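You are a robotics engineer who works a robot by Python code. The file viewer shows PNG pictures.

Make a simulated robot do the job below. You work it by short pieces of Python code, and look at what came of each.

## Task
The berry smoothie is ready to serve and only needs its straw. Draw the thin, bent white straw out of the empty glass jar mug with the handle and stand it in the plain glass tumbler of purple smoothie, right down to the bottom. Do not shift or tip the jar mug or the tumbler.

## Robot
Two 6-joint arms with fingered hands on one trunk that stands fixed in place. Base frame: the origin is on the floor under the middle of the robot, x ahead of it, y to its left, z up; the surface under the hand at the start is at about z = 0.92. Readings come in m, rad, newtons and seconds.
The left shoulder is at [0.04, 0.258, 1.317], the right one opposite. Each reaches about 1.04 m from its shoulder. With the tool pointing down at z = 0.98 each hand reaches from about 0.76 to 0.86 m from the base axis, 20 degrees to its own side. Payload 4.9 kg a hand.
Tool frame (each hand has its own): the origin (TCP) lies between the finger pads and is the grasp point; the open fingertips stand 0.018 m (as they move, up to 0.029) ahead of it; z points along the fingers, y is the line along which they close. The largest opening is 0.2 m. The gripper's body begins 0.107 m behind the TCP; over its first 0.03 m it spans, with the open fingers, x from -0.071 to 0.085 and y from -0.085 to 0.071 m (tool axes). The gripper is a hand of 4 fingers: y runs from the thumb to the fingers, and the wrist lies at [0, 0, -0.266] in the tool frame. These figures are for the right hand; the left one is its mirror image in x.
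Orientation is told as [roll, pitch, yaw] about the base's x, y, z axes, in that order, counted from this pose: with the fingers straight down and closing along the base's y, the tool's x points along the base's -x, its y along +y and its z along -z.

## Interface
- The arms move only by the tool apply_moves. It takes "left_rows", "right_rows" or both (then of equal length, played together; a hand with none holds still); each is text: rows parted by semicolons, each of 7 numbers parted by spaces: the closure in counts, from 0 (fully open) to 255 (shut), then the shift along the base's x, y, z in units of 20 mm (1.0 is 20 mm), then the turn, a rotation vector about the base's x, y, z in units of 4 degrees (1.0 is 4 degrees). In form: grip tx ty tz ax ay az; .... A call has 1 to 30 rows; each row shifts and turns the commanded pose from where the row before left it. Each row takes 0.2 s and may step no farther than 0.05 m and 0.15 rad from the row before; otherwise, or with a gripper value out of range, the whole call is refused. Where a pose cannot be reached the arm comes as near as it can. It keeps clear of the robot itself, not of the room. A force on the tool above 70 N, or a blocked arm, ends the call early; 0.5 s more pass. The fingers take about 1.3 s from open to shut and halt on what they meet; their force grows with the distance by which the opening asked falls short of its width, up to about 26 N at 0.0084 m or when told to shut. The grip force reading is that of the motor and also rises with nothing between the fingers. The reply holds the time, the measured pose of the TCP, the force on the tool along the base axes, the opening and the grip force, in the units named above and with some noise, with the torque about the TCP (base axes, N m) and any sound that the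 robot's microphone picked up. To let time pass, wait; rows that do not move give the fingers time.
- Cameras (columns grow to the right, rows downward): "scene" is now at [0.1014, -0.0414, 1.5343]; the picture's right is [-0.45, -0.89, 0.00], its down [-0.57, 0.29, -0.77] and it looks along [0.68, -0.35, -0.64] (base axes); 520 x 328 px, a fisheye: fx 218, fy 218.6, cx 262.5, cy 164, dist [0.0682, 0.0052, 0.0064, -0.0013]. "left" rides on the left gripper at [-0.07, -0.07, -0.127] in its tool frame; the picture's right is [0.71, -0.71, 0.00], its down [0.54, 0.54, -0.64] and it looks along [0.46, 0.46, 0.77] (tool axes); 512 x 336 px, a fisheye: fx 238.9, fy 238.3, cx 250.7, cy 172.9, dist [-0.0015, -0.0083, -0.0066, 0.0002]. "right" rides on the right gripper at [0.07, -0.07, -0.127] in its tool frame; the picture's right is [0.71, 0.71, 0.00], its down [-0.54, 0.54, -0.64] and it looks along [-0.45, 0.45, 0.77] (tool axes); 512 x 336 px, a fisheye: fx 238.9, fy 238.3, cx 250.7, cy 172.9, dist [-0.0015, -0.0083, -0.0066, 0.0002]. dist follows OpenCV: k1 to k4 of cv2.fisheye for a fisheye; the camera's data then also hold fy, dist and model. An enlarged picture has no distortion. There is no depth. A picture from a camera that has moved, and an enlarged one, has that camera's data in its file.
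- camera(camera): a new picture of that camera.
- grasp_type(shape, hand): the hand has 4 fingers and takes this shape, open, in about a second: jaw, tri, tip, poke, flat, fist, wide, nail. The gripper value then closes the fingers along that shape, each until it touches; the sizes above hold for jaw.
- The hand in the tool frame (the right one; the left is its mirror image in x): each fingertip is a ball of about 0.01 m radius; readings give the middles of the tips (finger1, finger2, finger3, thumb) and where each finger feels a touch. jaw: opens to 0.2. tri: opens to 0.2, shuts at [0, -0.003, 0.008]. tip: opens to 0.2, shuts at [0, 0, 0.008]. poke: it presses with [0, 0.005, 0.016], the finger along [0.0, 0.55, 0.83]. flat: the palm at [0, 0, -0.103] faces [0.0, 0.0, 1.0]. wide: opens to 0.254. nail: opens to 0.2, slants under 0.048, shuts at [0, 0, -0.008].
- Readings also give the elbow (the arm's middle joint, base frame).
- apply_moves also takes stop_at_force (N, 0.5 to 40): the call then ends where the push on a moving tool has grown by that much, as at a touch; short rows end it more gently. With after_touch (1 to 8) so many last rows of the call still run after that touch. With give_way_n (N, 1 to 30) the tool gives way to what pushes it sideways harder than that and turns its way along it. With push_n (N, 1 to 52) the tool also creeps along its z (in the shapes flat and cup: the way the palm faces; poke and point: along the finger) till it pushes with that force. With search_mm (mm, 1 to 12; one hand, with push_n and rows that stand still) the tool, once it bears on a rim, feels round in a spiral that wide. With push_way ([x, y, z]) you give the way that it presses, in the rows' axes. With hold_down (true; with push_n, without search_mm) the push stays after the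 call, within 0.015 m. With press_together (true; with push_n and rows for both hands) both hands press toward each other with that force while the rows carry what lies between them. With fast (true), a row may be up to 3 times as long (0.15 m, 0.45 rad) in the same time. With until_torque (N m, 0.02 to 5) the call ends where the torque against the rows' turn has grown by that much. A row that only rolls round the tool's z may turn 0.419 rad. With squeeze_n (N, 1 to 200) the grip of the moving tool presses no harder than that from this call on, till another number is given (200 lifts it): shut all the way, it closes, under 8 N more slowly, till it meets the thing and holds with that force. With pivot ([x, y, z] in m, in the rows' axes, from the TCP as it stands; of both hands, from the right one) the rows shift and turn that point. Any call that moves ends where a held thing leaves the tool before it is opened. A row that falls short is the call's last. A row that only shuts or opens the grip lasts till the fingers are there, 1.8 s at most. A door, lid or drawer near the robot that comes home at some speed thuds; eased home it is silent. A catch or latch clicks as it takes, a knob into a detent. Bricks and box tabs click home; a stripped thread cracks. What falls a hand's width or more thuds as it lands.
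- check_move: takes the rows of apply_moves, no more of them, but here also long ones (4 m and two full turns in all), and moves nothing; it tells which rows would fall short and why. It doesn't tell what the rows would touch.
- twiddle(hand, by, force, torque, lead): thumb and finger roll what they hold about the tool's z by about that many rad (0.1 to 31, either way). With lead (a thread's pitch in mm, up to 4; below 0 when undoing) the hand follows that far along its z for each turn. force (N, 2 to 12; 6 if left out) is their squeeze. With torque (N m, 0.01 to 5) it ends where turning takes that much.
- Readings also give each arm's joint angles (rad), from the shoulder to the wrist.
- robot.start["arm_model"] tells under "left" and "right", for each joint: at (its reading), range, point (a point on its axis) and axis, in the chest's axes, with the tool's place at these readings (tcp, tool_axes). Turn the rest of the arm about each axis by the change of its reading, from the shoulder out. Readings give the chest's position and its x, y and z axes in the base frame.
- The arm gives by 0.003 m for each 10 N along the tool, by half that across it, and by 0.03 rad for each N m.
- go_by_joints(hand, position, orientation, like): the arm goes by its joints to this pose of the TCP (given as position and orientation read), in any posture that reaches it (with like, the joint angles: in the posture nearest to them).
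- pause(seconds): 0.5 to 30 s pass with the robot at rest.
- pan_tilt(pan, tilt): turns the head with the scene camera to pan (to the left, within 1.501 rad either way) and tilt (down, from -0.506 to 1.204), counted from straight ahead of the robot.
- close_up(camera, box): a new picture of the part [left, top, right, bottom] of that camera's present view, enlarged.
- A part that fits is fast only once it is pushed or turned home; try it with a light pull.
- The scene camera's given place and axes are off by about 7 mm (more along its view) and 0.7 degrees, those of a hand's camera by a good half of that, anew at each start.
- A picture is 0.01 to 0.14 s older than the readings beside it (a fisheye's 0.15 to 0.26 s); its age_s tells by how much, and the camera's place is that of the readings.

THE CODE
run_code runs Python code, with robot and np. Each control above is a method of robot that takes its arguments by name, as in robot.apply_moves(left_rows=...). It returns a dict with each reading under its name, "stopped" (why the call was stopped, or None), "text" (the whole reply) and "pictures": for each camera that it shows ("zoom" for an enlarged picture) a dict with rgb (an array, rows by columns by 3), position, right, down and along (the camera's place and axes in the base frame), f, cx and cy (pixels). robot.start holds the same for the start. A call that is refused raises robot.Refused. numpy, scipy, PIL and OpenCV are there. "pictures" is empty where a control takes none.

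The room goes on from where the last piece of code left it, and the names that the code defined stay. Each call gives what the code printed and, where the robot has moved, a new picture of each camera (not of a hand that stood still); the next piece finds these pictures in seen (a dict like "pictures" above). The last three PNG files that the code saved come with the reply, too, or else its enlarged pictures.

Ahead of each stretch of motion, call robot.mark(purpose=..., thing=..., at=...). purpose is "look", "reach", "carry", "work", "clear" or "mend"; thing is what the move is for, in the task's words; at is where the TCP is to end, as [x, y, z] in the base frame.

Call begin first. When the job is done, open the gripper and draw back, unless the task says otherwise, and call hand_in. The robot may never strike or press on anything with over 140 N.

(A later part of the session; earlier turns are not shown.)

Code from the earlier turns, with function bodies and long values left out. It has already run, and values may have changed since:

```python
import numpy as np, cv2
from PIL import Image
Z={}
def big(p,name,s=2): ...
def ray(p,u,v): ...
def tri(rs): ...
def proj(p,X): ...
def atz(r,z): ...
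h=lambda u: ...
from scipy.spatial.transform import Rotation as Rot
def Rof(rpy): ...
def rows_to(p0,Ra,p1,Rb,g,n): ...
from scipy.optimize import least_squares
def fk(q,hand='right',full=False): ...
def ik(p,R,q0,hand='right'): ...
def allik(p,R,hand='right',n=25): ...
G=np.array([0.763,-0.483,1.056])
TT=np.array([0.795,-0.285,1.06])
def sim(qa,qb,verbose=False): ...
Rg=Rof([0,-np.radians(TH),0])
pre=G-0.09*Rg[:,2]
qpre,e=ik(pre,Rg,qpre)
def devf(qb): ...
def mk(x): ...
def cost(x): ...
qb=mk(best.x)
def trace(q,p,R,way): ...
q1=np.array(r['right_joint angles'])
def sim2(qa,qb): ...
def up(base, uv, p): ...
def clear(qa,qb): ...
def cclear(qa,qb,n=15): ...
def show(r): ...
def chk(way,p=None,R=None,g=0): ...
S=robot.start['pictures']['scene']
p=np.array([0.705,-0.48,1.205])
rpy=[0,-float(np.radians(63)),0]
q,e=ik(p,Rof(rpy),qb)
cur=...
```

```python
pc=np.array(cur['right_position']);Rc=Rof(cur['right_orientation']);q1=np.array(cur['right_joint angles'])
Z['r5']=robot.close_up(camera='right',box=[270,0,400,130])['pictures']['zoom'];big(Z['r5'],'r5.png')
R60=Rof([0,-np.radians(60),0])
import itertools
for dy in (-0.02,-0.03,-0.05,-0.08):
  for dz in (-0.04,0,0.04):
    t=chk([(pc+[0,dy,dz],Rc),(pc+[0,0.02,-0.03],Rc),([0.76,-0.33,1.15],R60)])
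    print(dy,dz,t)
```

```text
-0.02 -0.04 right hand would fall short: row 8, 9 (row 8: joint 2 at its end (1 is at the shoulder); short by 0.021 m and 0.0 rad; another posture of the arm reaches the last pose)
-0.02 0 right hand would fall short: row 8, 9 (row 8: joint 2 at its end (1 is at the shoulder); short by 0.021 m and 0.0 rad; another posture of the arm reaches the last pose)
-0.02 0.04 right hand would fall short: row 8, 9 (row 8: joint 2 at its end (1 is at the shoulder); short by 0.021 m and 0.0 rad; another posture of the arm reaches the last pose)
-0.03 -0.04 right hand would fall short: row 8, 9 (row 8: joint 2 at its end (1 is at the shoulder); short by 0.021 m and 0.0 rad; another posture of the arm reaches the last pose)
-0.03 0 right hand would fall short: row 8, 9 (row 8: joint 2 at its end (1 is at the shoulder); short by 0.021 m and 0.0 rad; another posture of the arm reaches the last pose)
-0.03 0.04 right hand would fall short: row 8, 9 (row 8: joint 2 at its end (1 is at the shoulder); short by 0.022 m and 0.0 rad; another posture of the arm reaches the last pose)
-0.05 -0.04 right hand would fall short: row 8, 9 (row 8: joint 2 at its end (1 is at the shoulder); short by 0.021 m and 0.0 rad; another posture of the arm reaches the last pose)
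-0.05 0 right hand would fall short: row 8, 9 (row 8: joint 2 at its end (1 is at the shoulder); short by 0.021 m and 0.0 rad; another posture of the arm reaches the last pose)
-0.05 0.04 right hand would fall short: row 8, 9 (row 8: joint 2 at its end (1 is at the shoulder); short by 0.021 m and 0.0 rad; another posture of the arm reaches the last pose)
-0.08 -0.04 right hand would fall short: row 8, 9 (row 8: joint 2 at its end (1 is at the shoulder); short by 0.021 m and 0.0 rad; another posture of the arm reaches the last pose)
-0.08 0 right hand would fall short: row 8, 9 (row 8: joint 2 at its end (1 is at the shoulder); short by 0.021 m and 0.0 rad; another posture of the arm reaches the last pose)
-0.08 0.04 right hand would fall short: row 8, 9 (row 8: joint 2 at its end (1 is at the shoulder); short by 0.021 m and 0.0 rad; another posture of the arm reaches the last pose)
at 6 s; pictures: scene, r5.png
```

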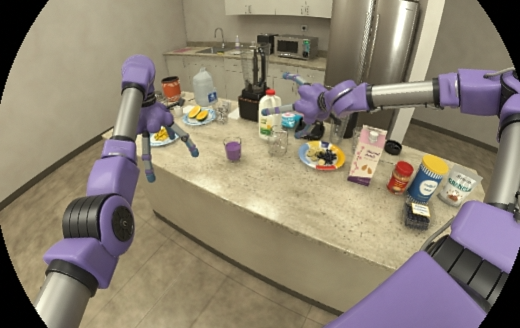

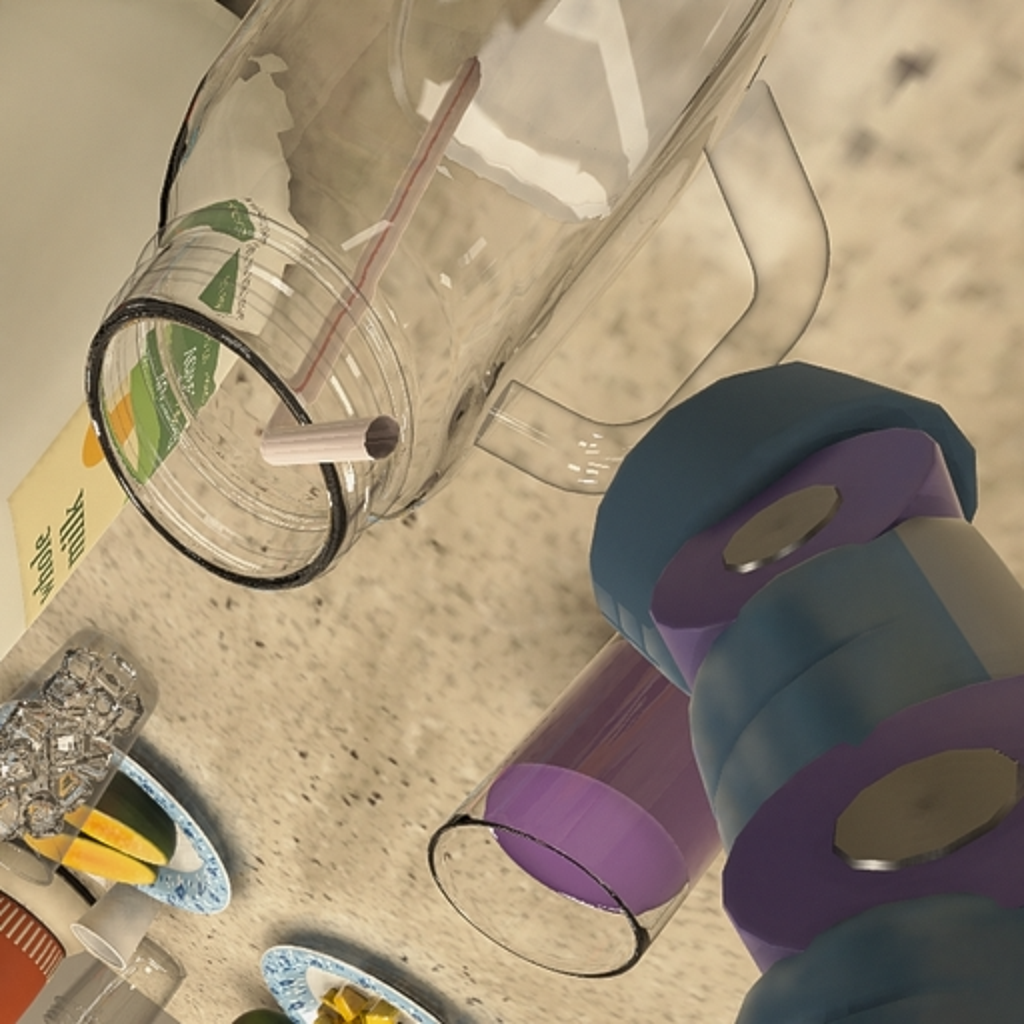

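```python
done=False
for z in (1.24,1.28,1.32,1.36,1.40,1.44,1.48):
    th=65;rpy=[0,-float(np.radians(th)),0];R=Rof(rpy)
    for y in np.arange(-0.44,-0.30,0.005):
        p=np.array([0.74,y,z]);q,e=ik(p,R,qpre)
        if q[1]<0.5: break
    print(p.round(3),q.round(2),round(e,4),'elbow',fk(q,full=True)[2][3].round(3),sim2(q1,q),cclear(q1,q))
    if e>1e-3: continue
    try:
        cur=robot.go_by_joints(hand='right',position=[float(v) for v in p],orientation=rpy,like=[float(v) for v in q]);show(cur);done=True;break
    except robot.Refused as ex: print('refused',ex)
```

```text
[ 0.74 -0.37  1.24] [ 0.55  0.49  0.    1.99  0.91 -1.64 -0.88] 0.0 elbow [ 0.241 -0.433  1.054] (np.float64(0.128), np.float64(0.0)) (0.074, np.float64(0.36), 9)
refused it found no way there; nothing moved
[ 0.74  -0.375  1.28 ] [ 0.65  0.5   0.    1.98  0.97 -1.74 -0.84] 0.0 elbow [ 0.264 -0.435  1.075] (np.float64(0.136), np.float64(0.0)) (0.077, np.float64(0.36), 9)
refused it found no way there; nothing moved
[ 0.74 -0.38  1.32] [ 0.75  0.49  0.    1.95  1.04 -1.84 -0.82] 0.0 elbow [ 0.288 -0.435  1.098] (np.float64(0.146), np.float64(0.0)) (0.081, np.float64(0.36), 9)
refused it found no way there; nothing moved
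[ 0.74  -0.385  1.36 ] [ 0.85  0.48  0.    1.9   1.09 -1.93 -0.79] 0.0 elbow [ 0.31  -0.431  1.124] (np.float64(0.158), np.float64(0.0)) (0.086, np.float64(0.29), 9)
refused it found no way there; nothing moved
[ 0.74 -0.4   1.4 ] [ 0.95  0.5   0.    1.84  1.15 -2.   -0.78] 0.0 elbow [ 0.327 -0.436  1.154] (np.float64(0.17), np.float64(0.0)) (0.092, np.float64(0.21), 9)
refused it found no way there; nothing moved
[ 0.74 -0.41  1.44] [ 1.06  0.49  0.    1.78  1.19 -2.07 -0.77] 0.0 elbow [ 0.344 -0.433  1.185] (np.float64(0.186), np.float64(0.0)) (0.097, np.float64(0.21), 9)
refused it found no way there; nothing moved
[ 0.74 -0.43  1.48] [ 1.17  0.5   0.    1.69  1.23 -2.12 -0.79] 0.0 elbow [ 0.355 -0.436  1.22 ] (np.float64(0.202), np.float64(0.0)) (0.101, np.float64(0.14), 9)
refused it found no way there; nothing moved
at 6 s; pictures: scene
```

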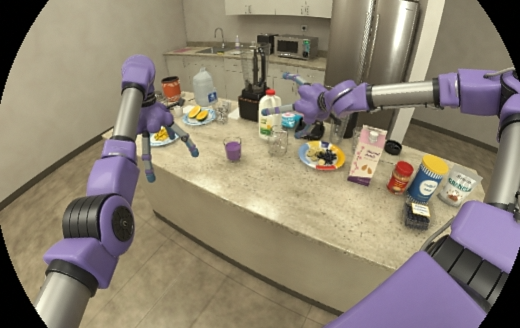

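```python
qm=(q1+np.array([0.29,1.1,0,1.97,1.14,-1.17,-0.83]))/2
T,R,pts=fk(qm,full=True);print(qm,T,pts.round(3))
print(fk(q1,full=True)[2].round(3))
for dx in (-0.02,-0.04,-0.07,-0.12):
  for dz in (-0.08,0,0.08):
    t=chk([(pc+[dx,-0.02,dz],Rc),(pc+[0,0.02,-dz],Rc),([0.76,-0.33,1.15],R60)])
    print(dx,dz,t)
```

```text
[ 0.0195  1.5745  0.      1.9685  0.9215 -0.7875 -0.4055] [ 0.69411575 -0.5427786   1.22112614] [[ 0.04  -0.181  1.317]
 [ 0.04  -0.257  1.317]
 [ 0.04  -0.369  1.317]
 [ 0.073 -0.631  1.319]
 [ 0.203 -0.611  1.321]
 [ 0.452 -0.507  1.326]
 [ 0.502 -0.514  1.304]]
[[ 0.04  -0.181  1.317]
 [ 0.04  -0.257  1.317]
 [ 0.053 -0.357  1.367]
 [ 0.115 -0.589  1.475]
 [ 0.239 -0.572  1.434]
 [ 0.468 -0.479  1.326]
 [ 0.517 -0.479  1.301]]
-0.02 -0.08 right hand would fall short: row 8, 9 (row 8: joint 2 at its end (1 is at the shoulder); short by 0.029 m and 0.0 rad; another posture of the arm reaches the last pose)
-0.02 0 every row is in reach
-0.02 0.08 right hand would fall short: row 8, 9 (row 8: joint 2 at its end (1 is at the shoulder); short by 0.023 m and 0.017 rad; another posture of the arm reaches the last pose)
-0.04 -0.08 right hand would fall short: row 2, 3, 4 (row 2: the arm can't take that pose from this posture; short by 0.007 m and 0.0 rad; another posture of the arm reaches the last pose)
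-0.04 0 right hand would fall short: row 2, 3, 4 (row 2: the arm can't take that pose from this posture; short by 0.006 m and 0.0 rad; another posture of the arm reaches the last pose)
-0.04 0.08 right hand would fall short: row 3, 4 (row 3: the arm can't take that pose from this posture; short by 0.031 m and 0.0 rad; another posture of the arm reaches the last pose)
-0.07 -0.08 right hand would fall short: row 2, 3, 4, 5 (row 2: the arm can't take that pose from this posture; short by 0.035 m and 0.0 rad; another posture of the arm reaches the last pose)
-0.07 0 right hand would fall short: row 2, 3, 4 (row 2: the arm can't take that pose from this posture; short by 0.024 m and 0.0 rad; another posture of the arm reaches the last pose)
-0.07 0.08 right hand would fall short: row 2, 3, 4, 5 (row 2: the arm can't take that pose from this posture; short by 0.033 m and 0.0 rad; another posture of the arm reaches the last pose)
-0.12 -0.08 right hand would fall short: row 1, 2, 3, 4, 5 (row 1: the arm can't take that pose from this posture; short by 0.019 m and 0.0 rad; another posture of the arm reaches the last pose)
-0.12 0 right hand would fall short: row 1, 2, 3, 4, 5 (row 1: the arm can't take that pose from this posture; short by 0.016 m and 0.0 rad; another posture of the arm reaches the last pose)
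-0.12 0.08 right hand would fall short: row 1, 2, 3, 4, 5 (row 1: the arm can't take that pose from this posture; short by 0.018 m and 0.0 rad; another posture of the arm reaches the last pose)
at 6 s; pictures: scene
```

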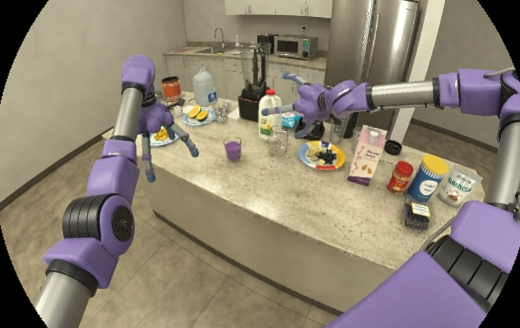

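```python
zz=robot.close_up(camera='scene',box=[380,110,520,280])['pictures']['zoom']
im=cv2.resize(zz['rgb'],None,fx=2,fy=2,interpolation=cv2.INTER_CUBIC).copy()
for X in [(0.115,-0.589,1.475),(0.073,-0.631,1.319),(0.12,-0.589,1.163),(0.21,-0.51,1.1),(0.24,-0.46,1.07)]:
    u=proj(zz,X)*2;cv2.circle(im,(int(u[0]),int(u[1])),8,(255,0,0),2)
Image.fromarray(im).save('el.png')
for nm,way in {
 'a':[(pc+[-0.02,-0.02,0],Rc),(pc+[0,0,-0.02],Rc),(pre,Rg),(G,Rg),(TT,Rg)],
 'b':[(pc+[-0.022,-0.01,0],Rc),(pre,Rg),(G,Rg),(TT,Rg)],
 'c':[(pc+[-0.025,-0.0,-0.01],Rc),(pre,Rg),(G,Rg),(TT,Rg)],
 'd':[(pc+[-0.03,-0.0,-0.02],Rc),(pre,Rg),(G,Rg),(TT,Rg)],
 'e':[(pc+[-0.03,-0.01,-0.01],Rc),(pre,Rg),(G,Rg),(TT,Rg)],
 'f':[(pc+[-0.035,-0.0,-0.0],Rc),(pre,Rg),(G,Rg),(TT,Rg)],
 }.items(): print(nm,chk(way))
```

```text
a every row is in reach
b every row is in reach
c right hand would fall short: row 10, 11, 12 (row 10: joint 2 at its end (1 is at the shoulder); short by 0.069 m and 0.0 rad; another posture of the arm reaches the last pose)
d right hand would fall short: row 3 (row 3: the arm can't take that pose from this posture; short by 0.005 m and 0.0 rad; another posture of the arm reaches the last pose)
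e right hand would fall short: row 3, 10, 11, 12 (row 3: the arm can't take that pose from this posture; short by 0.009 m and 0.0 rad; another posture of the arm reaches the last pose)
f right hand would fall short: row 3 (row 3: the arm can't take that pose from this posture; short by 0.009 m and 0.0 rad; another posture of the arm reaches the last pose)
at 6 s; pictures: scene, el.png
```

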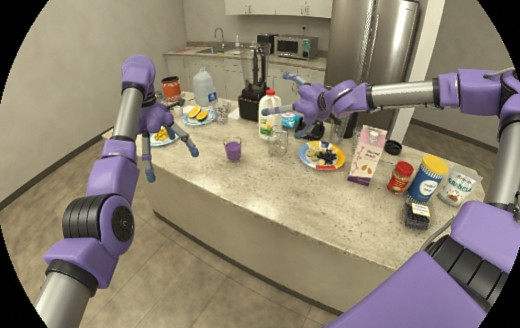

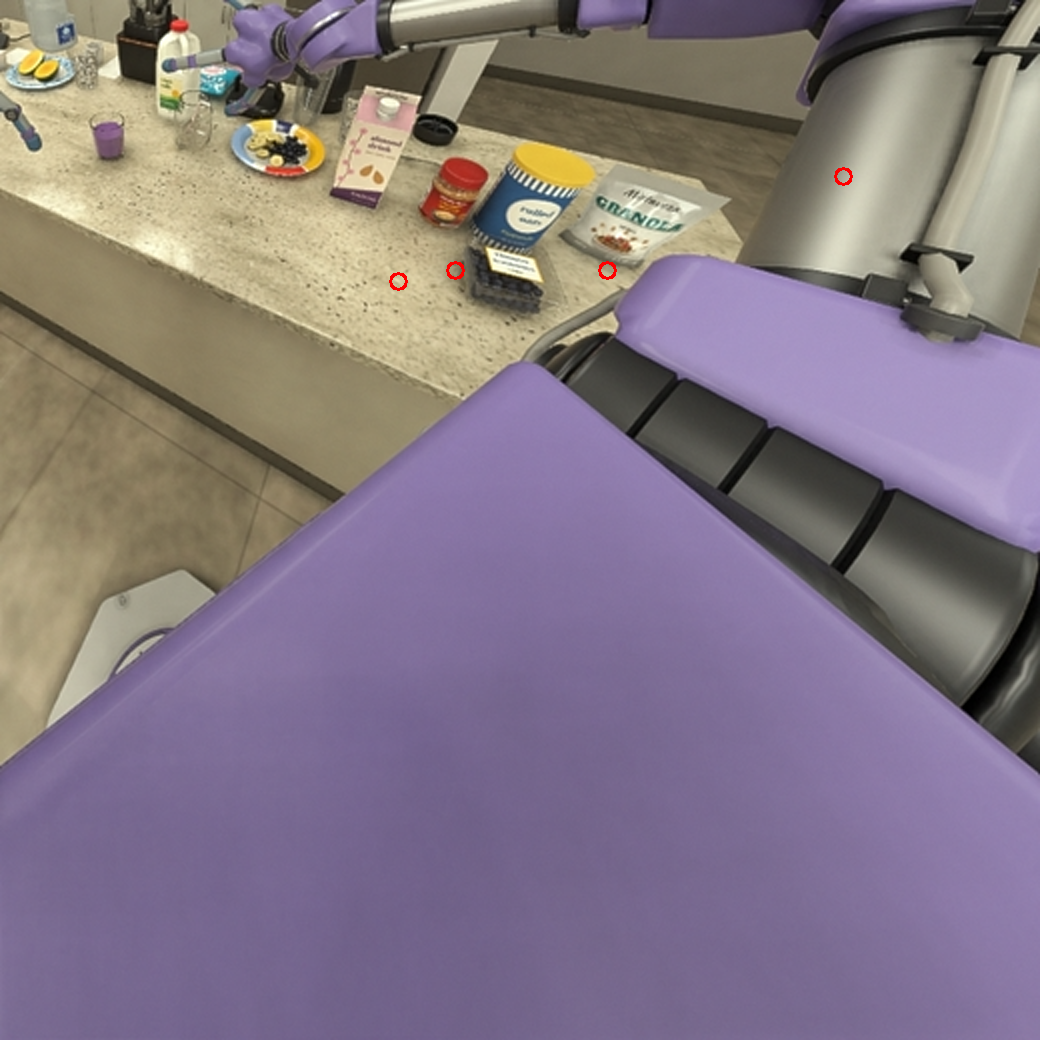

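```python
def folddist(p,R):
    W=np.array(p)-0.2655*R[:,2];d=W-np.array([0.04,-0.257,1.317])
    # arm stretched sideways (q2=pi/2): wrist locus in (rho,y)
    return np.min(np.linalg.norm(FL-np.array([np.hypot(d[0],d[2]),d[1]]),axis=1))*np.sign(np.hypot(np.hypot(d[0],d[2])-0.033,d[1]+0.374)-FR)
FL=[]
for q4 in np.linspace(1.2,2.4,600):
    w=fk(np.array([0,np.pi/2,0,q4,0,0,0]),full=True)[2][5]-np.array([0.04,-0.257,1.317]);FL.append([np.hypot(w[0],w[2]),w[1]])
FL=np.array(FL);FR=np.linalg.norm(FL-[0.033,-0.374],axis=1).mean();print(FR)
for d in ([0,0,0],[-0.02,-0.02,0],[-0.022,-0.01,0],[-0.025,0,-0.01],[-0.03,0,-0.02]): print(d,folddist(pc+d,Rc).round(4))
def path_rows(pts,p,R,g):
    rows=[]
    for p1,R1 in pts:
        rows+=rows_to(p,R,p1,R1,g,1);p,R=np.array(p1),R1
    return rows
def slerp(Ra,Rb,s): return Rot.from_rotvec(s*Rot.from_matrix(Rb@Ra.T).as_rotvec()).as_matrix()@Ra
for k in (0.9,0.95,1.0,1.05,1.1,1.2,1.3):
    F=pc+k*np.array([-0.021,-0.012,0])
    pts=[(pc+(F-pc)*(1-(1-s)**2),Rc) for s in np.linspace(0,1,6)[1:]]
    pts+=[(F+(pre-F)*s**2,slerp(Rc,Rg,s**2)) for s in np.linspace(0,1,11)[1:]]
    rows=path_rows(pts+[(G,Rg),(TT,Rg)],pc,Rc,0)
    print(k,folddist(F,Rc).round(4),robot.check_move(right_rows=';'.join(rows))['text'].split('\n')[0])
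```

```text
0.3992265371342414
[0, 0, 0] 0.0242
[-0.02, -0.02, 0] -0.0015
[-0.022, -0.01, 0] 0.0001
[-0.025, 0, -0.01] 0.0008
[-0.03, 0, -0.02] -0.0036
0.9 0.0027 right hand would fall short: row 17 (row 17: joint 2 at its end (1 is at the shoulder); short by 0.203 m and 0.0 rad; another posture of the arm reaches the last pose)
0.95 0.0015 right hand would fall short: row 17 (row 17: joint 2 at its end (1 is at the shoulder); short by 0.203 m and 0.0 rad; another posture of the arm reaches the last pose)
1.0 0.0004 right hand would fall short: row 17 (row 17: joint 2 at its end (1 is at the shoulder); short by 0.203 m and 0.0 rad; another posture of the arm reaches the last pose)
1.05 -0.0009 every row is in reach
1.1 -0.0021 every row is in reach
1.2 -0.0045 right hand would fall short: row 4, 5, 6 (row 4: the arm can't take that pose from this posture; short by 0.003 m and 0.0 rad; another posture of the arm reaches the last pose)
1.3 -0.0069 right hand would fall short: row 4, 5, 6, 7 (row 4: the arm can't take that pose from this posture; short by 0.006 m and 0.0 rad; another posture of the arm reaches the last pose)
at 6 s; pictures: scene
```

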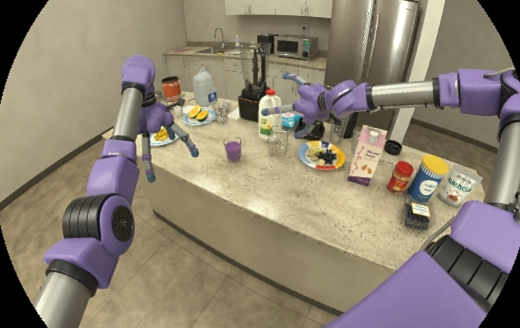

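```python
F=pc+1.12*np.array([-0.021,-0.012,0])
pts=[(pc+(F-pc)*(1-(1-s)**2),Rc) for s in np.linspace(0,1,6)[1:]]
ex=[(F+(pre-F)*s**2,slerp(Rc,Rg,s**2)) for s in np.linspace(0,1,11)[1:]]
print(robot.check_move(right_rows=';'.join(path_rows(pts+ex+[(G,Rg),(TT,Rg)],pc,Rc,0)))['text'].split('\n')[0])
print([folddist(*e).round(4) for e in ex])
robot.mark(purpose='reach',thing='bent white straw in the jar mug',at=[float(v) for v in G])
cur=robot.apply_moves(right_rows=';'.join(path_rows(pts+ex[:5],pc,Rc,0)));show(cur);print(cur['right_elbow'],ex[4][0])
```

```text
every row is in reach
[np.float64(-0.0019), np.float64(0.0003), np.float64(0.004), np.float64(0.0093), np.float64(0.0164), np.float64(0.0254), np.float64(0.0366), np.float64(0.0502), np.float64(0.0664), np.float64(0.0855)]
stopped None
time_s 8.2
right_position [0.69, -0.4903, 1.1855]
right_orientation [0.008, -1.002, -0.01]
right_ft_force [0.5, -0.2, 0.2]
right_wrist_torque [0.03, -0.03, 0.04]
right_gripper_width 0.2
right_gripper_force 0.0
right_fingertips [[0.1094, 0.0004, 0.0086], [-0.0002, 0.1096, 0.0084], [-0.109, 0.0001, 0.0085], [0.0, -0.1098, 0.0084]]
right_joint angles [-0.209, 1.976, 0.0, 1.96, 1.079, -0.469, -0.367]
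[]
[0.1017, -0.6032, 1.4527] [ 0.68739728 -0.49038     1.184686  ]
at 8 s; pictures: scene, right
```

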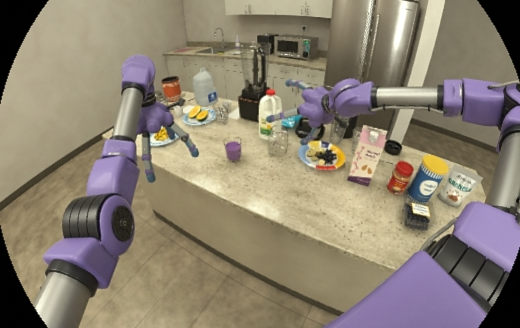

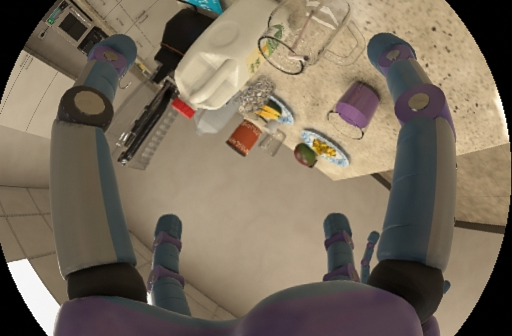

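```python
pc=np.array(cur['right_position']);Rc=Rof(cur['right_orientation']);q1=np.array(cur['right_joint angles'])
try: robot.go_by_joints(hand='right',position=[1.8,-0.4,1.3],orientation=[0,-1.2,0])
except robot.Refused as ex: print('far pose:',ex)
TC=np.array([0.876,-0.285])
for psi in (0,15,25,35,45,60):
    out=[]
    for th in (55,65,75,85):
        a=np.radians(psi);p=np.array([*(TC-0.092*np.array([np.cos(a),np.sin(a)])),1.07])
        R=Rof([0,-np.radians(th),a]);W=p-0.2655*R[:,2]
        def f(x): return fk(np.array([x[0],x[1],0,x[2],0,0,0]),full=True)[2][5]-W
        s=least_squares(f,[-0.5,2.4,1.8],bounds=([-1.15,1.6,0.04],[2.9,2.56,2.5]))
        out.append(round(float(np.linalg.norm(s.fun)),3))
    print(psi,out)
Z['r6']=robot.close_up(camera='right',box=[250,0,390,140])['pictures']['zoom'];big(Z['r6'],'r6.png')
```

```text
far pose: it found no way there; nothing moved
0 [0.131, 0.122, 0.121, 0.127]
15 [0.077, 0.063, 0.059, 0.064]
25 [0.054, 0.038, 0.033, 0.038]
35 [0.044, 0.027, 0.021, 0.026]
45 [0.047, 0.031, 0.025, 0.038]
60 [0.077, 0.066, 0.075, 0.1]
at 8 s; pictures: scene, r6.png
```

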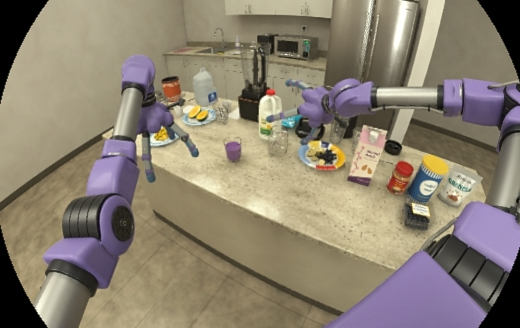

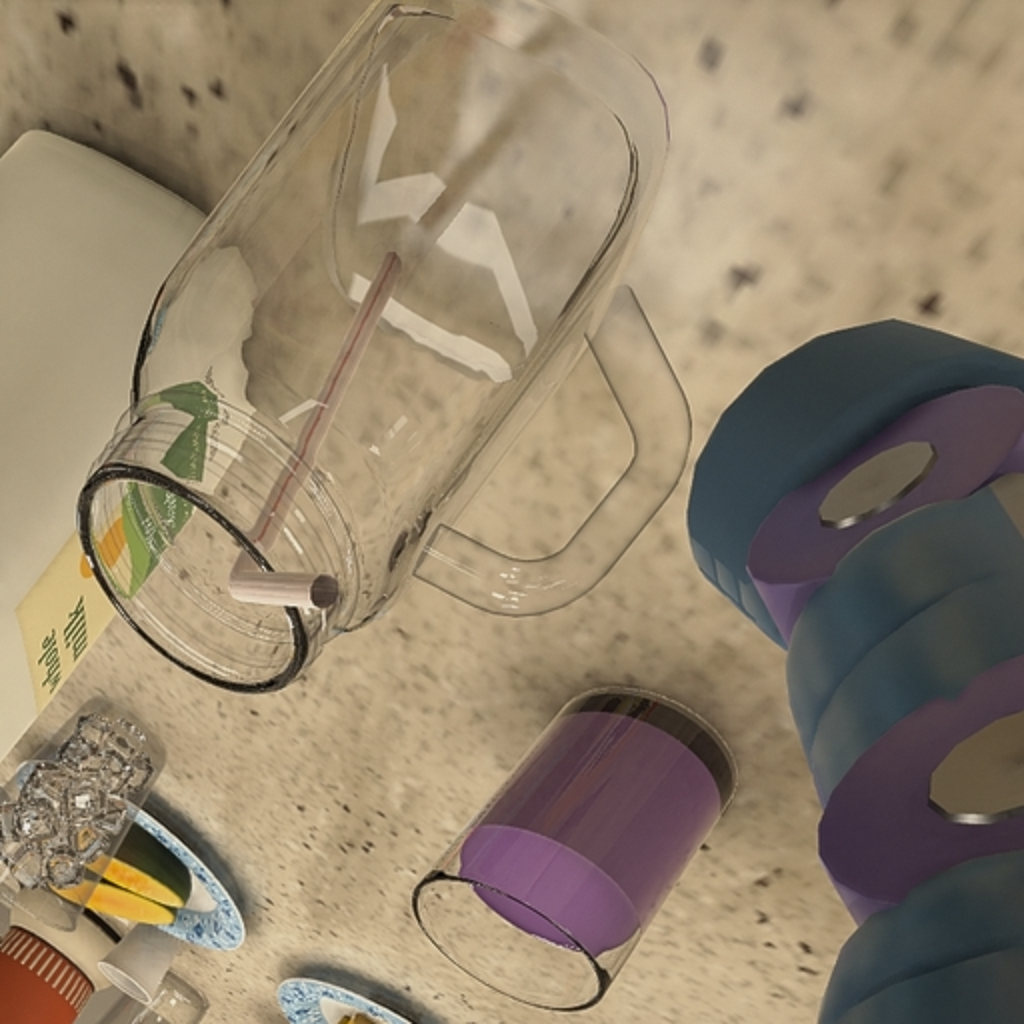

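```python
done=False
for p,th in (([0.73,-0.39,1.18],55),([0.72,-0.36,1.22],70)):
    p=np.array(p);rpy=[0,-float(np.radians(th)),0]
    q,e=ik(p,Rof(rpy),qpre);print(p,th,q.round(2),sim2(q1,q),cclear(q1,q))
    for kw in ({}, {'like':[float(v) for v in q]}):
        try:
            cur=robot.go_by_joints(hand='right',position=[float(v) for v in p],orientation=rpy,**kw);show(cur);done=True;break
        except robot.Refused as ex: print('refused',list(kw),ex)
    if done:break
```

```text
[ 0.73 -0.39  1.18] 55 [ 0.53  0.53  0.    1.94  1.03 -1.76 -0.84] (np.float64(0.104), np.float64(-0.02)) (0.064, np.float64(0.43), 9)
refused [] it found no way there; nothing moved
refused ['like'] it found no way there; nothing moved
[ 0.72 -0.36  1.22] 70 [ 0.4   0.53  0.    2.1   0.8  -1.46 -0.88] (np.float64(0.071), np.float64(-0.011)) (0.08, np.float64(0.29), 9)
refused [] it found no way there; nothing moved
refused ['like'] it found no way there; nothing moved
at 8 s; pictures: scene
```

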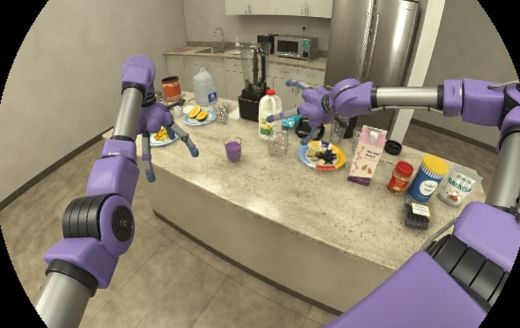

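```python
n=np.array([-0.95,-0.3,0]);n/=np.linalg.norm(n)
ks=np.linspace(0,0.04,81);fd=np.array([folddist(pc+k*n,Rc) for k in ks]);k=ks[np.argmin(abs(fd+0.002))];print(fd[0],k)
F=pc+k*n
pts=[(pc+(F-pc)*(1-(1-s)**2),Rc) for s in np.linspace(0,1,6)[1:]]
robot.mark(purpose='reach',thing='bent white straw in the jar mug',at=[float(v) for v in G])
cur=robot.apply_moves(right_rows=';'.join(path_rows(pts,pc,Rc,0)));show(cur);print(cur['right_elbow'],F);print(cur['text'][:300])
```

```text
0.018573882660867864 0.0205
stopped None
time_s 9.8
right_position [0.6697, -0.4933, 1.184]
right_orientation [0.002, -0.999, 0.001]
right_ft_force [-0.5, 0.6, -0.2]
right_wrist_torque [0.0, 0.03, 0.01]
right_gripper_width 0.2
right_gripper_force 0.2
right_fingertips [[0.1094, 0.0004, 0.0086], [-0.0002, 0.1096, 0.0084], [-0.109, 0.0001, 0.0085], [0.0, -0.1098, 0.0084]]
right_joint angles [0.003, 1.613, 0.0, 2.004, 1.234, -0.803, -0.644]
[]
[0.0723, -0.6367, 1.3324] [ 0.67045156 -0.49647319  1.1855    ]
time_s: 9.8
left_position: [0.7372, -0.0023, 1.1378]
left_orientation: [0.002, -0.002, -0.439]
left_ft_force: [0.5, 0.1, -0.3]
left_wrist_torque: [0.0, 0.02, 0.0]
left_gripper_width: 0.1999
left_gripper_force: 0.1
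left_shape: jaw
left_fingertips: [[-0.1104, -0.0001, 0.0074], [0.0007, 0.1105, 0.0079]
at 10 s; pictures: scene, right
```

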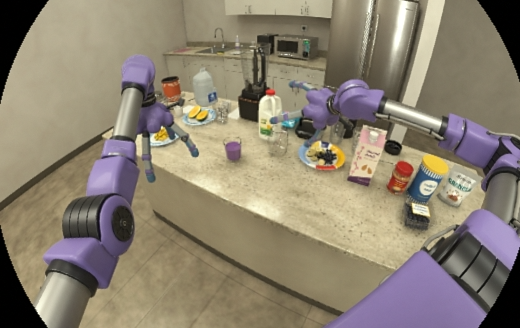

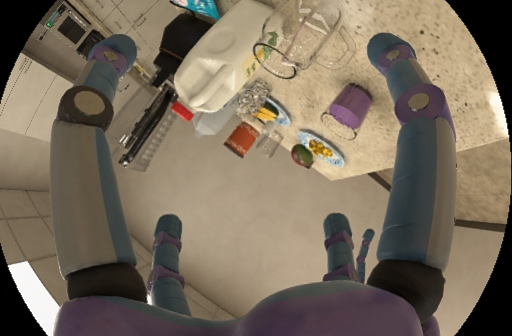

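```python
pc=np.array(cur['right_position']);Rc=Rof(cur['right_orientation']);q1=np.array(cur['right_joint angles'])
def test(steps):
    pts=[];p=pc.copy()
    for s in steps: p=p+s;pts.append((p,Rc))
    pts+=[(p+(pre-p)*s**2,slerp(Rc,Rg,s**2)) for s in np.linspace(0,1,7)[1:]]
    t=robot.check_move(right_rows=';'.join(path_rows(pts+[(G,Rg),(TT,Rg)],pc,Rc,0)))['text'].split('\n')[0]
    return 'DOWN' if 'joint 2' not in t else 'up', t[:70], [float(folddist(*e).round(4)) for e in pts[:len(steps)+1]]
for st in ([],[[0,0,-0.01]],[[0,0,-0.02]],[[0,0,-0.04]],[[-0.002,0,-0.02]],[[-0.004,0,-0.02]],[[-0.002,0,-0.02]]*2,[[-0.004,0,-0.04]],[[-0.003,0,0]],[[0,0,-0.02]]*2):
    print(st,test([np.array(s) for s in st]))
done=False
for p,th in (([0.73,-0.39,1.18],55),):
    p=np.array(p);rpy=[0,-float(np.radians(th)),0]
    q,e=ik(p,Rof(rpy),qpre);print(p,th,q.round(2),sim2(q1,q),cclear(q1,q))
    try:
        cur=robot.go_by_joints(hand='right',position=[float(v) for v in p],orientation=rpy,like=[float(v) for v in q]);show(cur);done=True;break
    except robot.Refused as ex: print('refused',ex)
```

```text
[] ('DOWN', 'every row is in reach', [0.0008])
[[0, 0, -0.01]] ('DOWN', 'every row is in reach', [-0.0016, 0.0007])
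[[0, 0, -0.02]] ('DOWN', 'every row is in reach', [-0.0015, 0.0008])
[[0, 0, -0.04]] ('DOWN', 'every row is in reach', [-0.0006, 0.0015])
[[-0.002, 0, -0.02]] ('DOWN', "right hand would fall short: row 1 (row 1: the arm can't take that pos", [-0.0033, -0.0012])
[[-0.004, 0, -0.02]] ('DOWN', "right hand would fall short: row 1, 2 (row 1: the arm can't take that ", [-0.0052, -0.003])
[[-0.002, 0, -0.02], [-0.002, 0, -0.02]] ('DOWN', "right hand would fall short: row 1, 2, 3 (row 1: the arm can't take th", [-0.0033, -0.0043, -0.0022])
[[-0.004, 0, -0.04]] ('DOWN', "right hand would fall short: row 1, 2 (row 1: the arm can't take that ", [-0.0043, -0.0022])
[[-0.003, 0, 0]] ('DOWN', "right hand would fall short: row 1 (row 1: the arm can't take that pos", [-0.0043, -0.002])
[[0, 0, -0.02], [0, 0, -0.02]] ('DOWN', 'every row is in reach', [-0.0015, -0.0006, 0.0015])
[ 0.73 -0.39  1.18] 55 [ 0.53  0.53  0.    1.94  1.03 -1.76 -0.84] (np.float64(0.052), np.float64(-0.013)) (0.087, np.float64(0.21), 9)
refused it found no way there; nothing moved
at 10 s; pictures: scene
```

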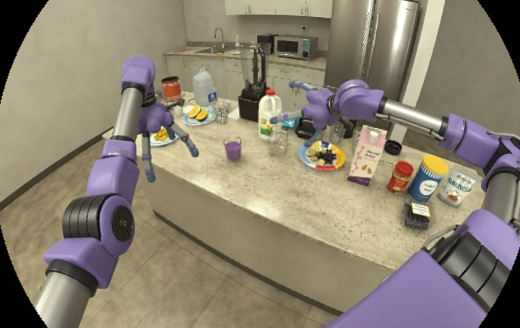

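```python
robot.mark(purpose='reach',thing='bent white straw in the jar mug',at=[float(v) for v in G])
cur=robot.apply_moves(right_rows='0 -0.02 0 -0.75 0 0 0;0 -0.02 0 -0.75 0 0 0');show(cur);print(cur['right_elbow'])
```

```text
stopped None
time_s 10.6
right_position [0.6709, -0.4909, 1.1609]
right_orientation [0.002, -1.0, -0.001]
right_ft_force [0.2, 0.0, -0.8]
right_wrist_torque [-0.02, 0.02, 0.02]
right_gripper_width 0.2
right_gripper_force 0.0
right_fingertips [[0.1094, 0.0004, 0.0086], [-0.0002, 0.1096, 0.0084], [-0.109, 0.0001, 0.0085], [0.0, -0.1098, 0.0084]]
right_joint angles [-0.072, 1.646, 0.0, 2.005, 1.145, -0.724, -0.583]
[]
[0.0722, -0.6291, 1.3424]
at 11 s; pictures: scene, right
```

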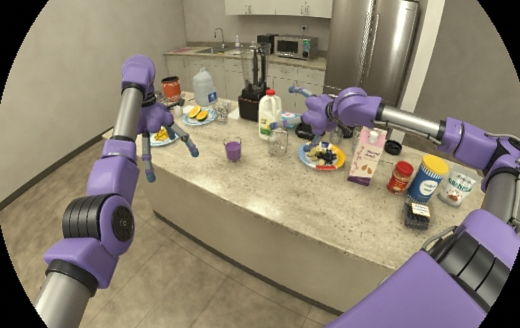

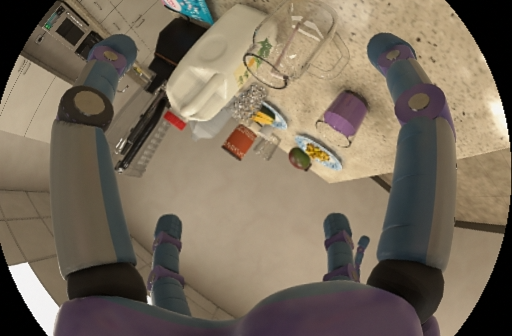

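```python
t=robot.check_move(right_rows='0 0 0 0 0 0 0');print(t['text']);print(t.keys())
pc=np.array(cur['right_position']);Rc=Rof(cur['right_orientation']);q1=np.array(cur['right_joint angles'])
print((pc+np.array(cur['right_fingertips'])@Rc.T).round(3))
print(fk(q1,full=True))
print(cur['text'])
c=robot.camera(camera='scene');print(c.keys())
Image.fromarray(c['pictures']['scene']['rgb'][20:328,260:520]).resize((1040,1232),Image.BICUBIC).save('sc.png')
```

```text
every row is in reach
right fingertips at the last pose, as now bent (base frame): [[0.618, -0.493, 1.066], [0.677, -0.384, 1.158], [0.737, -0.492, 1.249], [0.678, -0.603, 1.158]]
dict_keys(['stopped', 'text', 'every row is in reach', 'right fingertips at the last pose, as now bent (base frame)', 'pictures'])
[[ 0.619 -0.49   1.064]
 [ 0.678 -0.381  1.157]
 [ 0.737 -0.491  1.248]
 [ 0.678 -0.601  1.156]]
(array([ 0.67154807, -0.49212636,  1.16132525]), array([[-5.40619655e-01, -4.76242082e-04,  8.41245337e-01],
       [ 5.42723413e-04,  1.00000297e+00,  9.05475825e-04],
       [-8.41271154e-01,  9.51168777e-04, -5.40652821e-01]]), array([[ 0.0402    , -0.181     ,  1.3167    ],
       [ 0.0402    , -0.2574    ,  1.3167    ],
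       [ 0.04085846, -0.3690483 ,  1.32503393],
       [ 0.07487262, -0.62946456,  1.342302  ],
       [ 0.20379434, -0.60577461,  1.33120803],
       [ 0.44794317, -0.49234871,  1.30502786],
       [ 0.49420872, -0.49229813,  1.27528737]]))
time_s: 10.6
left_position: [0.7372, -0.002, 1.1378]
left_orientation: [0.004, -0.002, -0.439]
left_ft_force: [-0.1, 0.4, 0.4]
left_wrist_torque: [-0.05, -0.01, -0.05]
left_gripper_width: 0.1999
left_gripper_force: 0.1
left_shape: jaw
left_fingertips: [[-0.1104, -0.0001, 0.0074], [0.0007, 0.1105, 0.0079], [0.1103, 0.0004, 0.008], [-0.0001, -0.1106, 0.0081]]
left_joint angles: [1.321, -0.379, 0.0, 0.674, 1.037, -2.69, 2.597]
left_elbow: [0.3844, 0.1204, 1.2633]
right_position: [0.6709, -0.4909, 1.1609]
right_orientation: [0.002, -1.0, -0.001]
right_ft_force: [0.2, 0.0, -0.8]
right_wrist_torque: [-0.02, 0.02, 0.02]
right_gripper_width: 0.2
right_gripper_force: 0.0
right_shape: jaw
right_fingertips: [[0.1094, 0.0004, 0.0086], [-0.0002, 0.1096, 0.0084], [-0.109, 0.0001, 0.0085], [0.0, -0.1098, 0.0084]]
right_joint angles: [-0.072, 1.646, 0.0, 2.005, 1.145, -0.724, -0.583]
right_elbow: [0.0722, -0.6291, 1.3424]
right hand out of reach, approached as far as the arm can: row 2 (row 2: the arm can't take that pose from this posture; short by 0.008 m and 0.0 rad)
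right joints allow a turn about the tool's z of: [3.665, -2.443]
chest position: [0.0002, 0.0008, 1.3167]
chest axes: [[1.0, 0.0, 0.0], [0.0, 1.0, -0.0001], [0.0, 0.0001, 1.0]]
head pan, tilt: [-0.471, 0.696]
dict_keys(['stopped', 'text', 'taken', 'pictures'])
at 11 s; pictures: scene, sc.png
```

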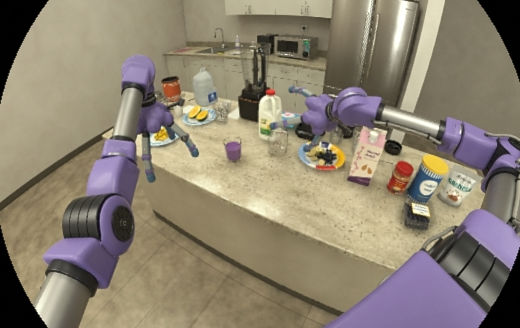

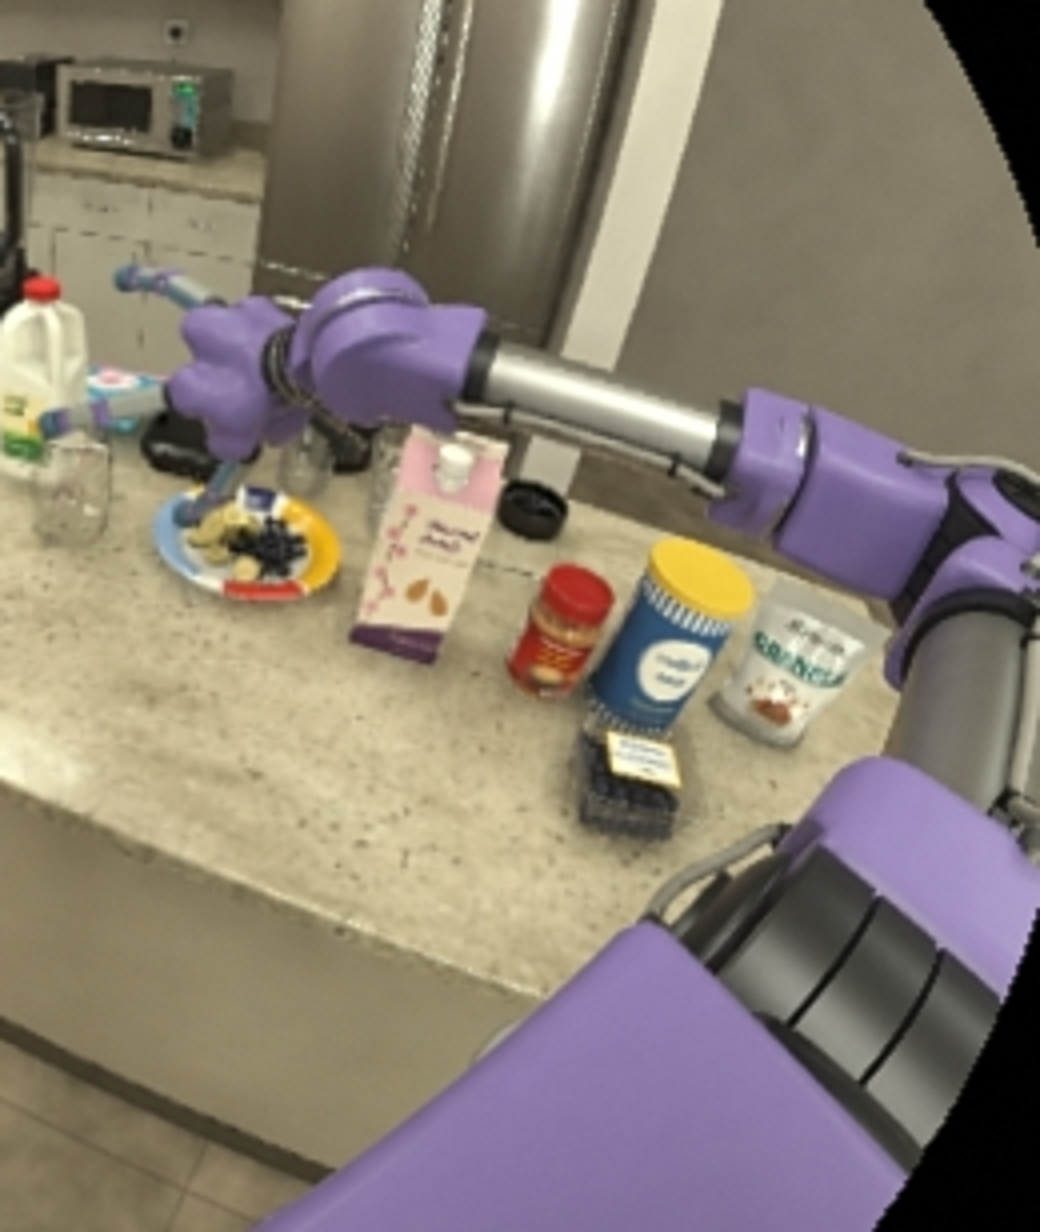

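```python
pc=np.array([0.670,-0.4932,1.162])
Rs=Rof(robot.start['right_orientation']);ps=np.array([0.52,-0.52,1.25])
print([x.round(2) for x in allik(ps,Rs,n=40)])
def exitpts(p,R,p1,R1,n=6): return [(p+(p1-p)*s**2,slerp(R,R1,s**2)) for s in np.linspace(0,1,n+1)[1:]]
for st in ([],[[-0.001,0,0]],[[-0.002,-0.001,0]]):
    pts=[];p=pc.copy()
    for s in st: p=p+s;pts.append((p,Rc))
    pts+=exitpts(p,Rc,pre,Rg)
    for nm,tail in (('down-only',[(G,Rg),(TT,Rg)]),('up-only',[(pre+[0,0,0.1],Rg),(ps,Rs)])):
        print(st,nm,robot.check_move(right_rows=';'.join(path_rows(pts+tail,pc,Rc,0)))['text'].split('\n')[0])
```

```text
[array([-0.2 ,  2.4 ,  0.  ,  1.61, -1.22,  1.61,  1.56])]
[] down-only every row is in reach
[] up-only right hand would fall short: row 8 (row 8: joint 4 at its end (1 is at the shoulder); short by 0.005 m and 0.035 rad; another posture of the arm reaches the last pose)
[[-0.001, 0, 0]] down-only every row is in reach
[[-0.001, 0, 0]] up-only right hand would fall short: row 9 (row 9: joint 4 at its end (1 is at the shoulder); short by 0.005 m and 0.035 rad; another posture of the arm reaches the last pose)
[[-0.002, -0.001, 0]] down-only every row is in reach
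[[-0.002, -0.001, 0]] up-only right hand would fall short: row 9 (row 9: joint 4 at its end (1 is at the shoulder); short by 0.005 m and 0.035 rad; another posture of the arm reaches the last pose)
at 11 s; pictures: scene
```

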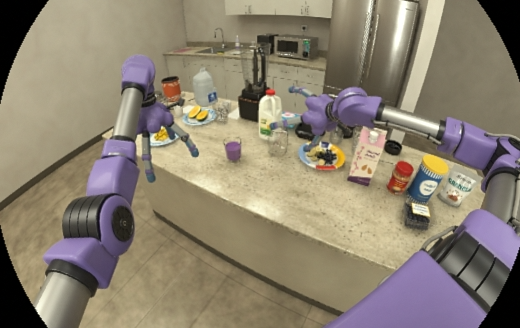

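```python
for seed in ([-0.25,2.33,0,1.81,2.24,-0.66,-1.08],[0.68,0.81,0,1.81,1.65,-2.26,-0.58]):
    q=np.array(seed)
    for s in np.linspace(0,1,8): q,e=ik(pre+[0,0,0.1]+(ps-pre-[0,0,0.1])*s,slerp(Rg,Rs,s),q)
    print(q.round(2),round(e,4))
for p,th in (([0.705,-0.483,1.125],40),([0.72,-0.46,1.13],38),([0.72,-0.45,1.13],35),([0.725,-0.47,1.12],32),([0.72,-0.44,1.13],40)):
    R=Rof([0,-np.radians(th),0]);p=np.array(p)
    qu,eu=ik(p,R,[-0.5,2.4,0,1.76,2.0,-0.3,-1.0]);qd,ed=ik(p,R,qpre)
    pts=exitpts(pc,Rc,p,R,8)
    print(p,th,'up err',round(eu,4),qd.round(2),robot.check_move(right_rows=';'.join(path_rows(pts,pc,Rc,0)))['text'].split('\n')[0])
```

```text
[-0.19  2.4   0.    1.62  2.86 -1.6  -0.62] 0.0024
[ 0.61  1.27  0.    1.84  2.76 -2.86  0.49] 0.0689
[ 0.705 -0.483  1.125] 40 up err 0.0 [ 0.54  0.75  0.    1.76  1.34 -1.88 -0.84] every row is in reach
[ 0.72 -0.46  1.13] 38 up err 0.0 [ 0.63  0.62  0.    1.71  1.3  -2.03 -0.81] every row is in reach
[ 0.72 -0.45  1.13] 35 up err 0.0027 [ 0.67  0.56  0.    1.69  1.32 -2.15 -0.76] every row is in reach
[ 0.725 -0.47   1.12 ] 32 up err 0.0018 [ 0.71  0.57  0.    1.6   1.33 -2.17 -0.8 ] every row is in reach
[ 0.72 -0.44  1.13] 40 up err 0.0 [ 0.6   0.59  0.    1.76  1.25 -2.   -0.8 ] every row is in reach
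at 11 s; pictures: scene
```

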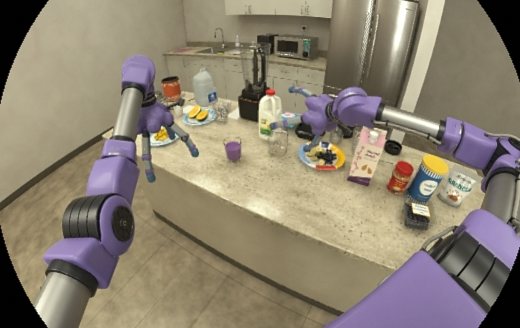

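```python
robot.mark(purpose='look',thing='counter corner under the right elbow',at=[float(v) for v in pc])
r=robot.pan_tilt(pan=-1.5,tilt=0.55)
S=r['pictures']['scene'];print(S['position'])
im=cv2.resize(S['rgb'],None,fx=3,fy=3,interpolation=cv2.INTER_CUBIC).copy()
for X,c in [((0.115,-0.589,1.16),(255,0,0)),((0.0,-0.69,1.2),(0,255,0)),((0.0,-0.69,0.92),(0,0,255)),((-0.06,-0.69,1.2),(0,255,0))]:
    u=proj(S,X)*3;cv2.circle(im,(int(u[0]),int(u[1])),8,c,2)
Image.fromarray(im).save('el.png')
```

```text
Traceback (most recent call last):
  File "code34", line 4, in <module>
    S=r['pictures']['scene'];print(S['position'])
      ~~~~~~~~~~~~~^^^^^^^^^
KeyError: 'scene'
at 12 s; pictures: scene
```

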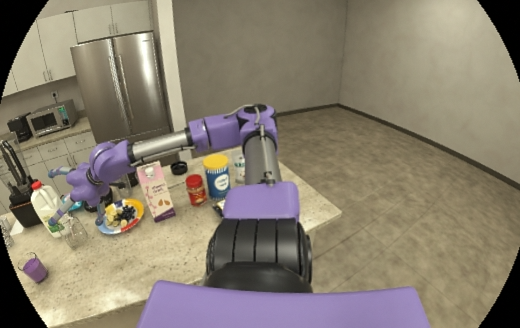

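```python
robot.mark(purpose='look',thing='bent white straw and tumbler',at=[float(v) for v in pc])
robot.pan_tilt(pan=-0.471,tilt=0.696)
pe=np.array([0.725,-0.435,1.14]);Re=Rof([0,-np.radians(31),0])
qu,eu=ik(pe,Re,[-0.5,2.4,0,1.76,2.0,-0.3,-1.0]);qd,ed=ik(pe,Re,qpre);print(eu,qd.round(2),clear(qd,qd))
pts=[(pc+[-0.001,0,0],Rc)]+[(pc+(pe-pc)*s,slerp(Rc,Re,s)) for s in (0.01,0.04,0.09,0.16,0.26,0.38,0.52,0.66,0.8,0.92,1.0)]
rows=';'.join(path_rows(pts,pc,Rc,0))
t=robot.check_move(right_rows=rows)['text'];print(t)
if t.startswith('every') and eu>0.012:
    robot.mark(purpose='reach',thing='bent white straw in the jar mug',at=[float(v) for v in G])
    cur=robot.apply_moves(right_rows=rows);show(cur);print([l for l in cur['text'].split('\n') if l.startswith('right ')])
```

```text
0.02291659770633387 [ 0.76  0.48  0.    1.62  1.35 -2.33 -0.68] {'carton': 0.147, 'cup': 0.202, 'black': 0.306, 'ice': 0.256, 'jar': 0.063, 'milk': 0.083}
every row is in reach
right fingertips at the last pose, as now bent (base frame): [[0.636, -0.435, 1.077], [0.73, -0.326, 1.133], [0.824, -0.434, 1.189], [0.731, -0.545, 1.133]]
stopped None
time_s 16.6
right_position [0.7195, -0.4413, 1.1422]
right_orientation [0.031, -0.603, 0.006]
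right_ft_force [0.2, -1.3, -0.4]
right_wrist_torque [-0.01, -0.03, -0.02]
right_gripper_width 0.2
right_gripper_force 0.0
right_fingertips [[0.1094, 0.0004, 0.0086], [-0.0002, 0.1096, 0.0084], [-0.109, 0.0001, 0.0085], [0.0, -0.1098, 0.0084]]
right_joint angles [-0.536, 2.581, 0.0, 1.679, 2.623, -0.394, -1.398]
[]
["right joints allow a turn about the tool's z of: [3.665, -2.269]"]
at 17 s; pictures: scene, right
```

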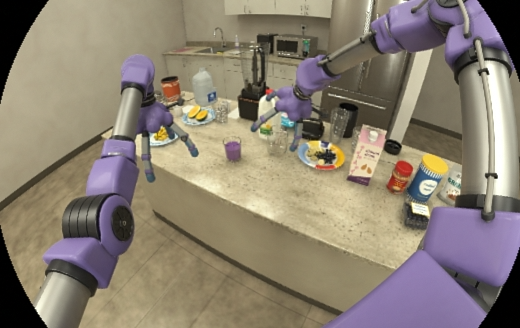

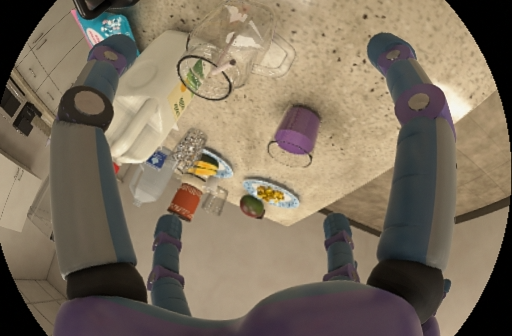

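```python
print(robot.check_move(right_rows='0 0 0 0 0 0 0')['text'])
print(chk([([0.76,-0.3,1.17],Rg),(TT,Rg)],pe,Re))
print(chk([(pre+[0,0,0.1],Rg),(ps,Rs)],pe,Re))
print(cur['text'])
Z['r7']=robot.close_up(camera='right',box=[165,0,275,110])['pictures']['zoom'];big(Z['r7'],'r7.png')
Z['r8']=robot.close_up(camera='right',box=[255,95,335,175])['pictures']['zoom'];big(Z['r8'],'r8.png')
```

```text
every row is in reach
right fingertips at the last pose, as now bent (base frame): [[0.636, -0.435, 1.077], [0.73, -0.326, 1.133], [0.824, -0.434, 1.189], [0.731, -0.545, 1.133]]
every row is in reach
right hand would fall short: row 5, 6 (row 5: joint 5 at its end (1 is at the shoulder); short by 0.064 m and 0.279 rad; another posture of the arm reaches the last pose)
time_s: 16.6
left_position: [0.7373, -0.002, 1.1378]
left_orientation: [0.002, -0.002, -0.439]
left_ft_force: [0.1, 0.2, 0.0]
left_wrist_torque: [-0.05, 0.0, 0.0]
left_gripper_width: 0.1999
left_gripper_force: 0.0
left_shape: jaw
left_fingertips: [[-0.1104, -0.0001, 0.0074], [0.0007, 0.1105, 0.0079], [0.1103, 0.0004, 0.008], [-0.0001, -0.1106, 0.0081]]
left_joint angles: [1.321, -0.379, 0.0, 0.674, 1.037, -2.69, 2.597]
left_elbow: [0.3844, 0.1204, 1.2633]
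right_position: [0.7195, -0.4413, 1.1422]
right_orientation: [0.031, -0.603, 0.006]
right_ft_force: [0.2, -1.3, -0.4]
right_wrist_torque: [-0.01, -0.03, -0.02]
right_gripper_width: 0.2
right_gripper_force: 0.0
right_shape: jaw
right_fingertips: [[0.1094, 0.0004, 0.0086], [-0.0002, 0.1096, 0.0084], [-0.109, 0.0001, 0.0085], [0.0, -0.1098, 0.0084]]
right_joint angles: [-0.536, 2.581, 0.0, 1.679, 2.623, -0.394, -1.398]
right_elbow: [0.2303, -0.4598, 1.5735]
right joints allow a turn about the tool's z of: [3.665, -2.269]
chest position: [0.0002, 0.0009, 1.3167]
chest axes: [[1.0, 0.0, 0.0], [0.0, 1.0, -0.0002], [0.0, 0.0002, 1.0]]
head pan, tilt: [-0.473, 0.696]
at 17 s; pictures: scene, r7.png, r8.png
```

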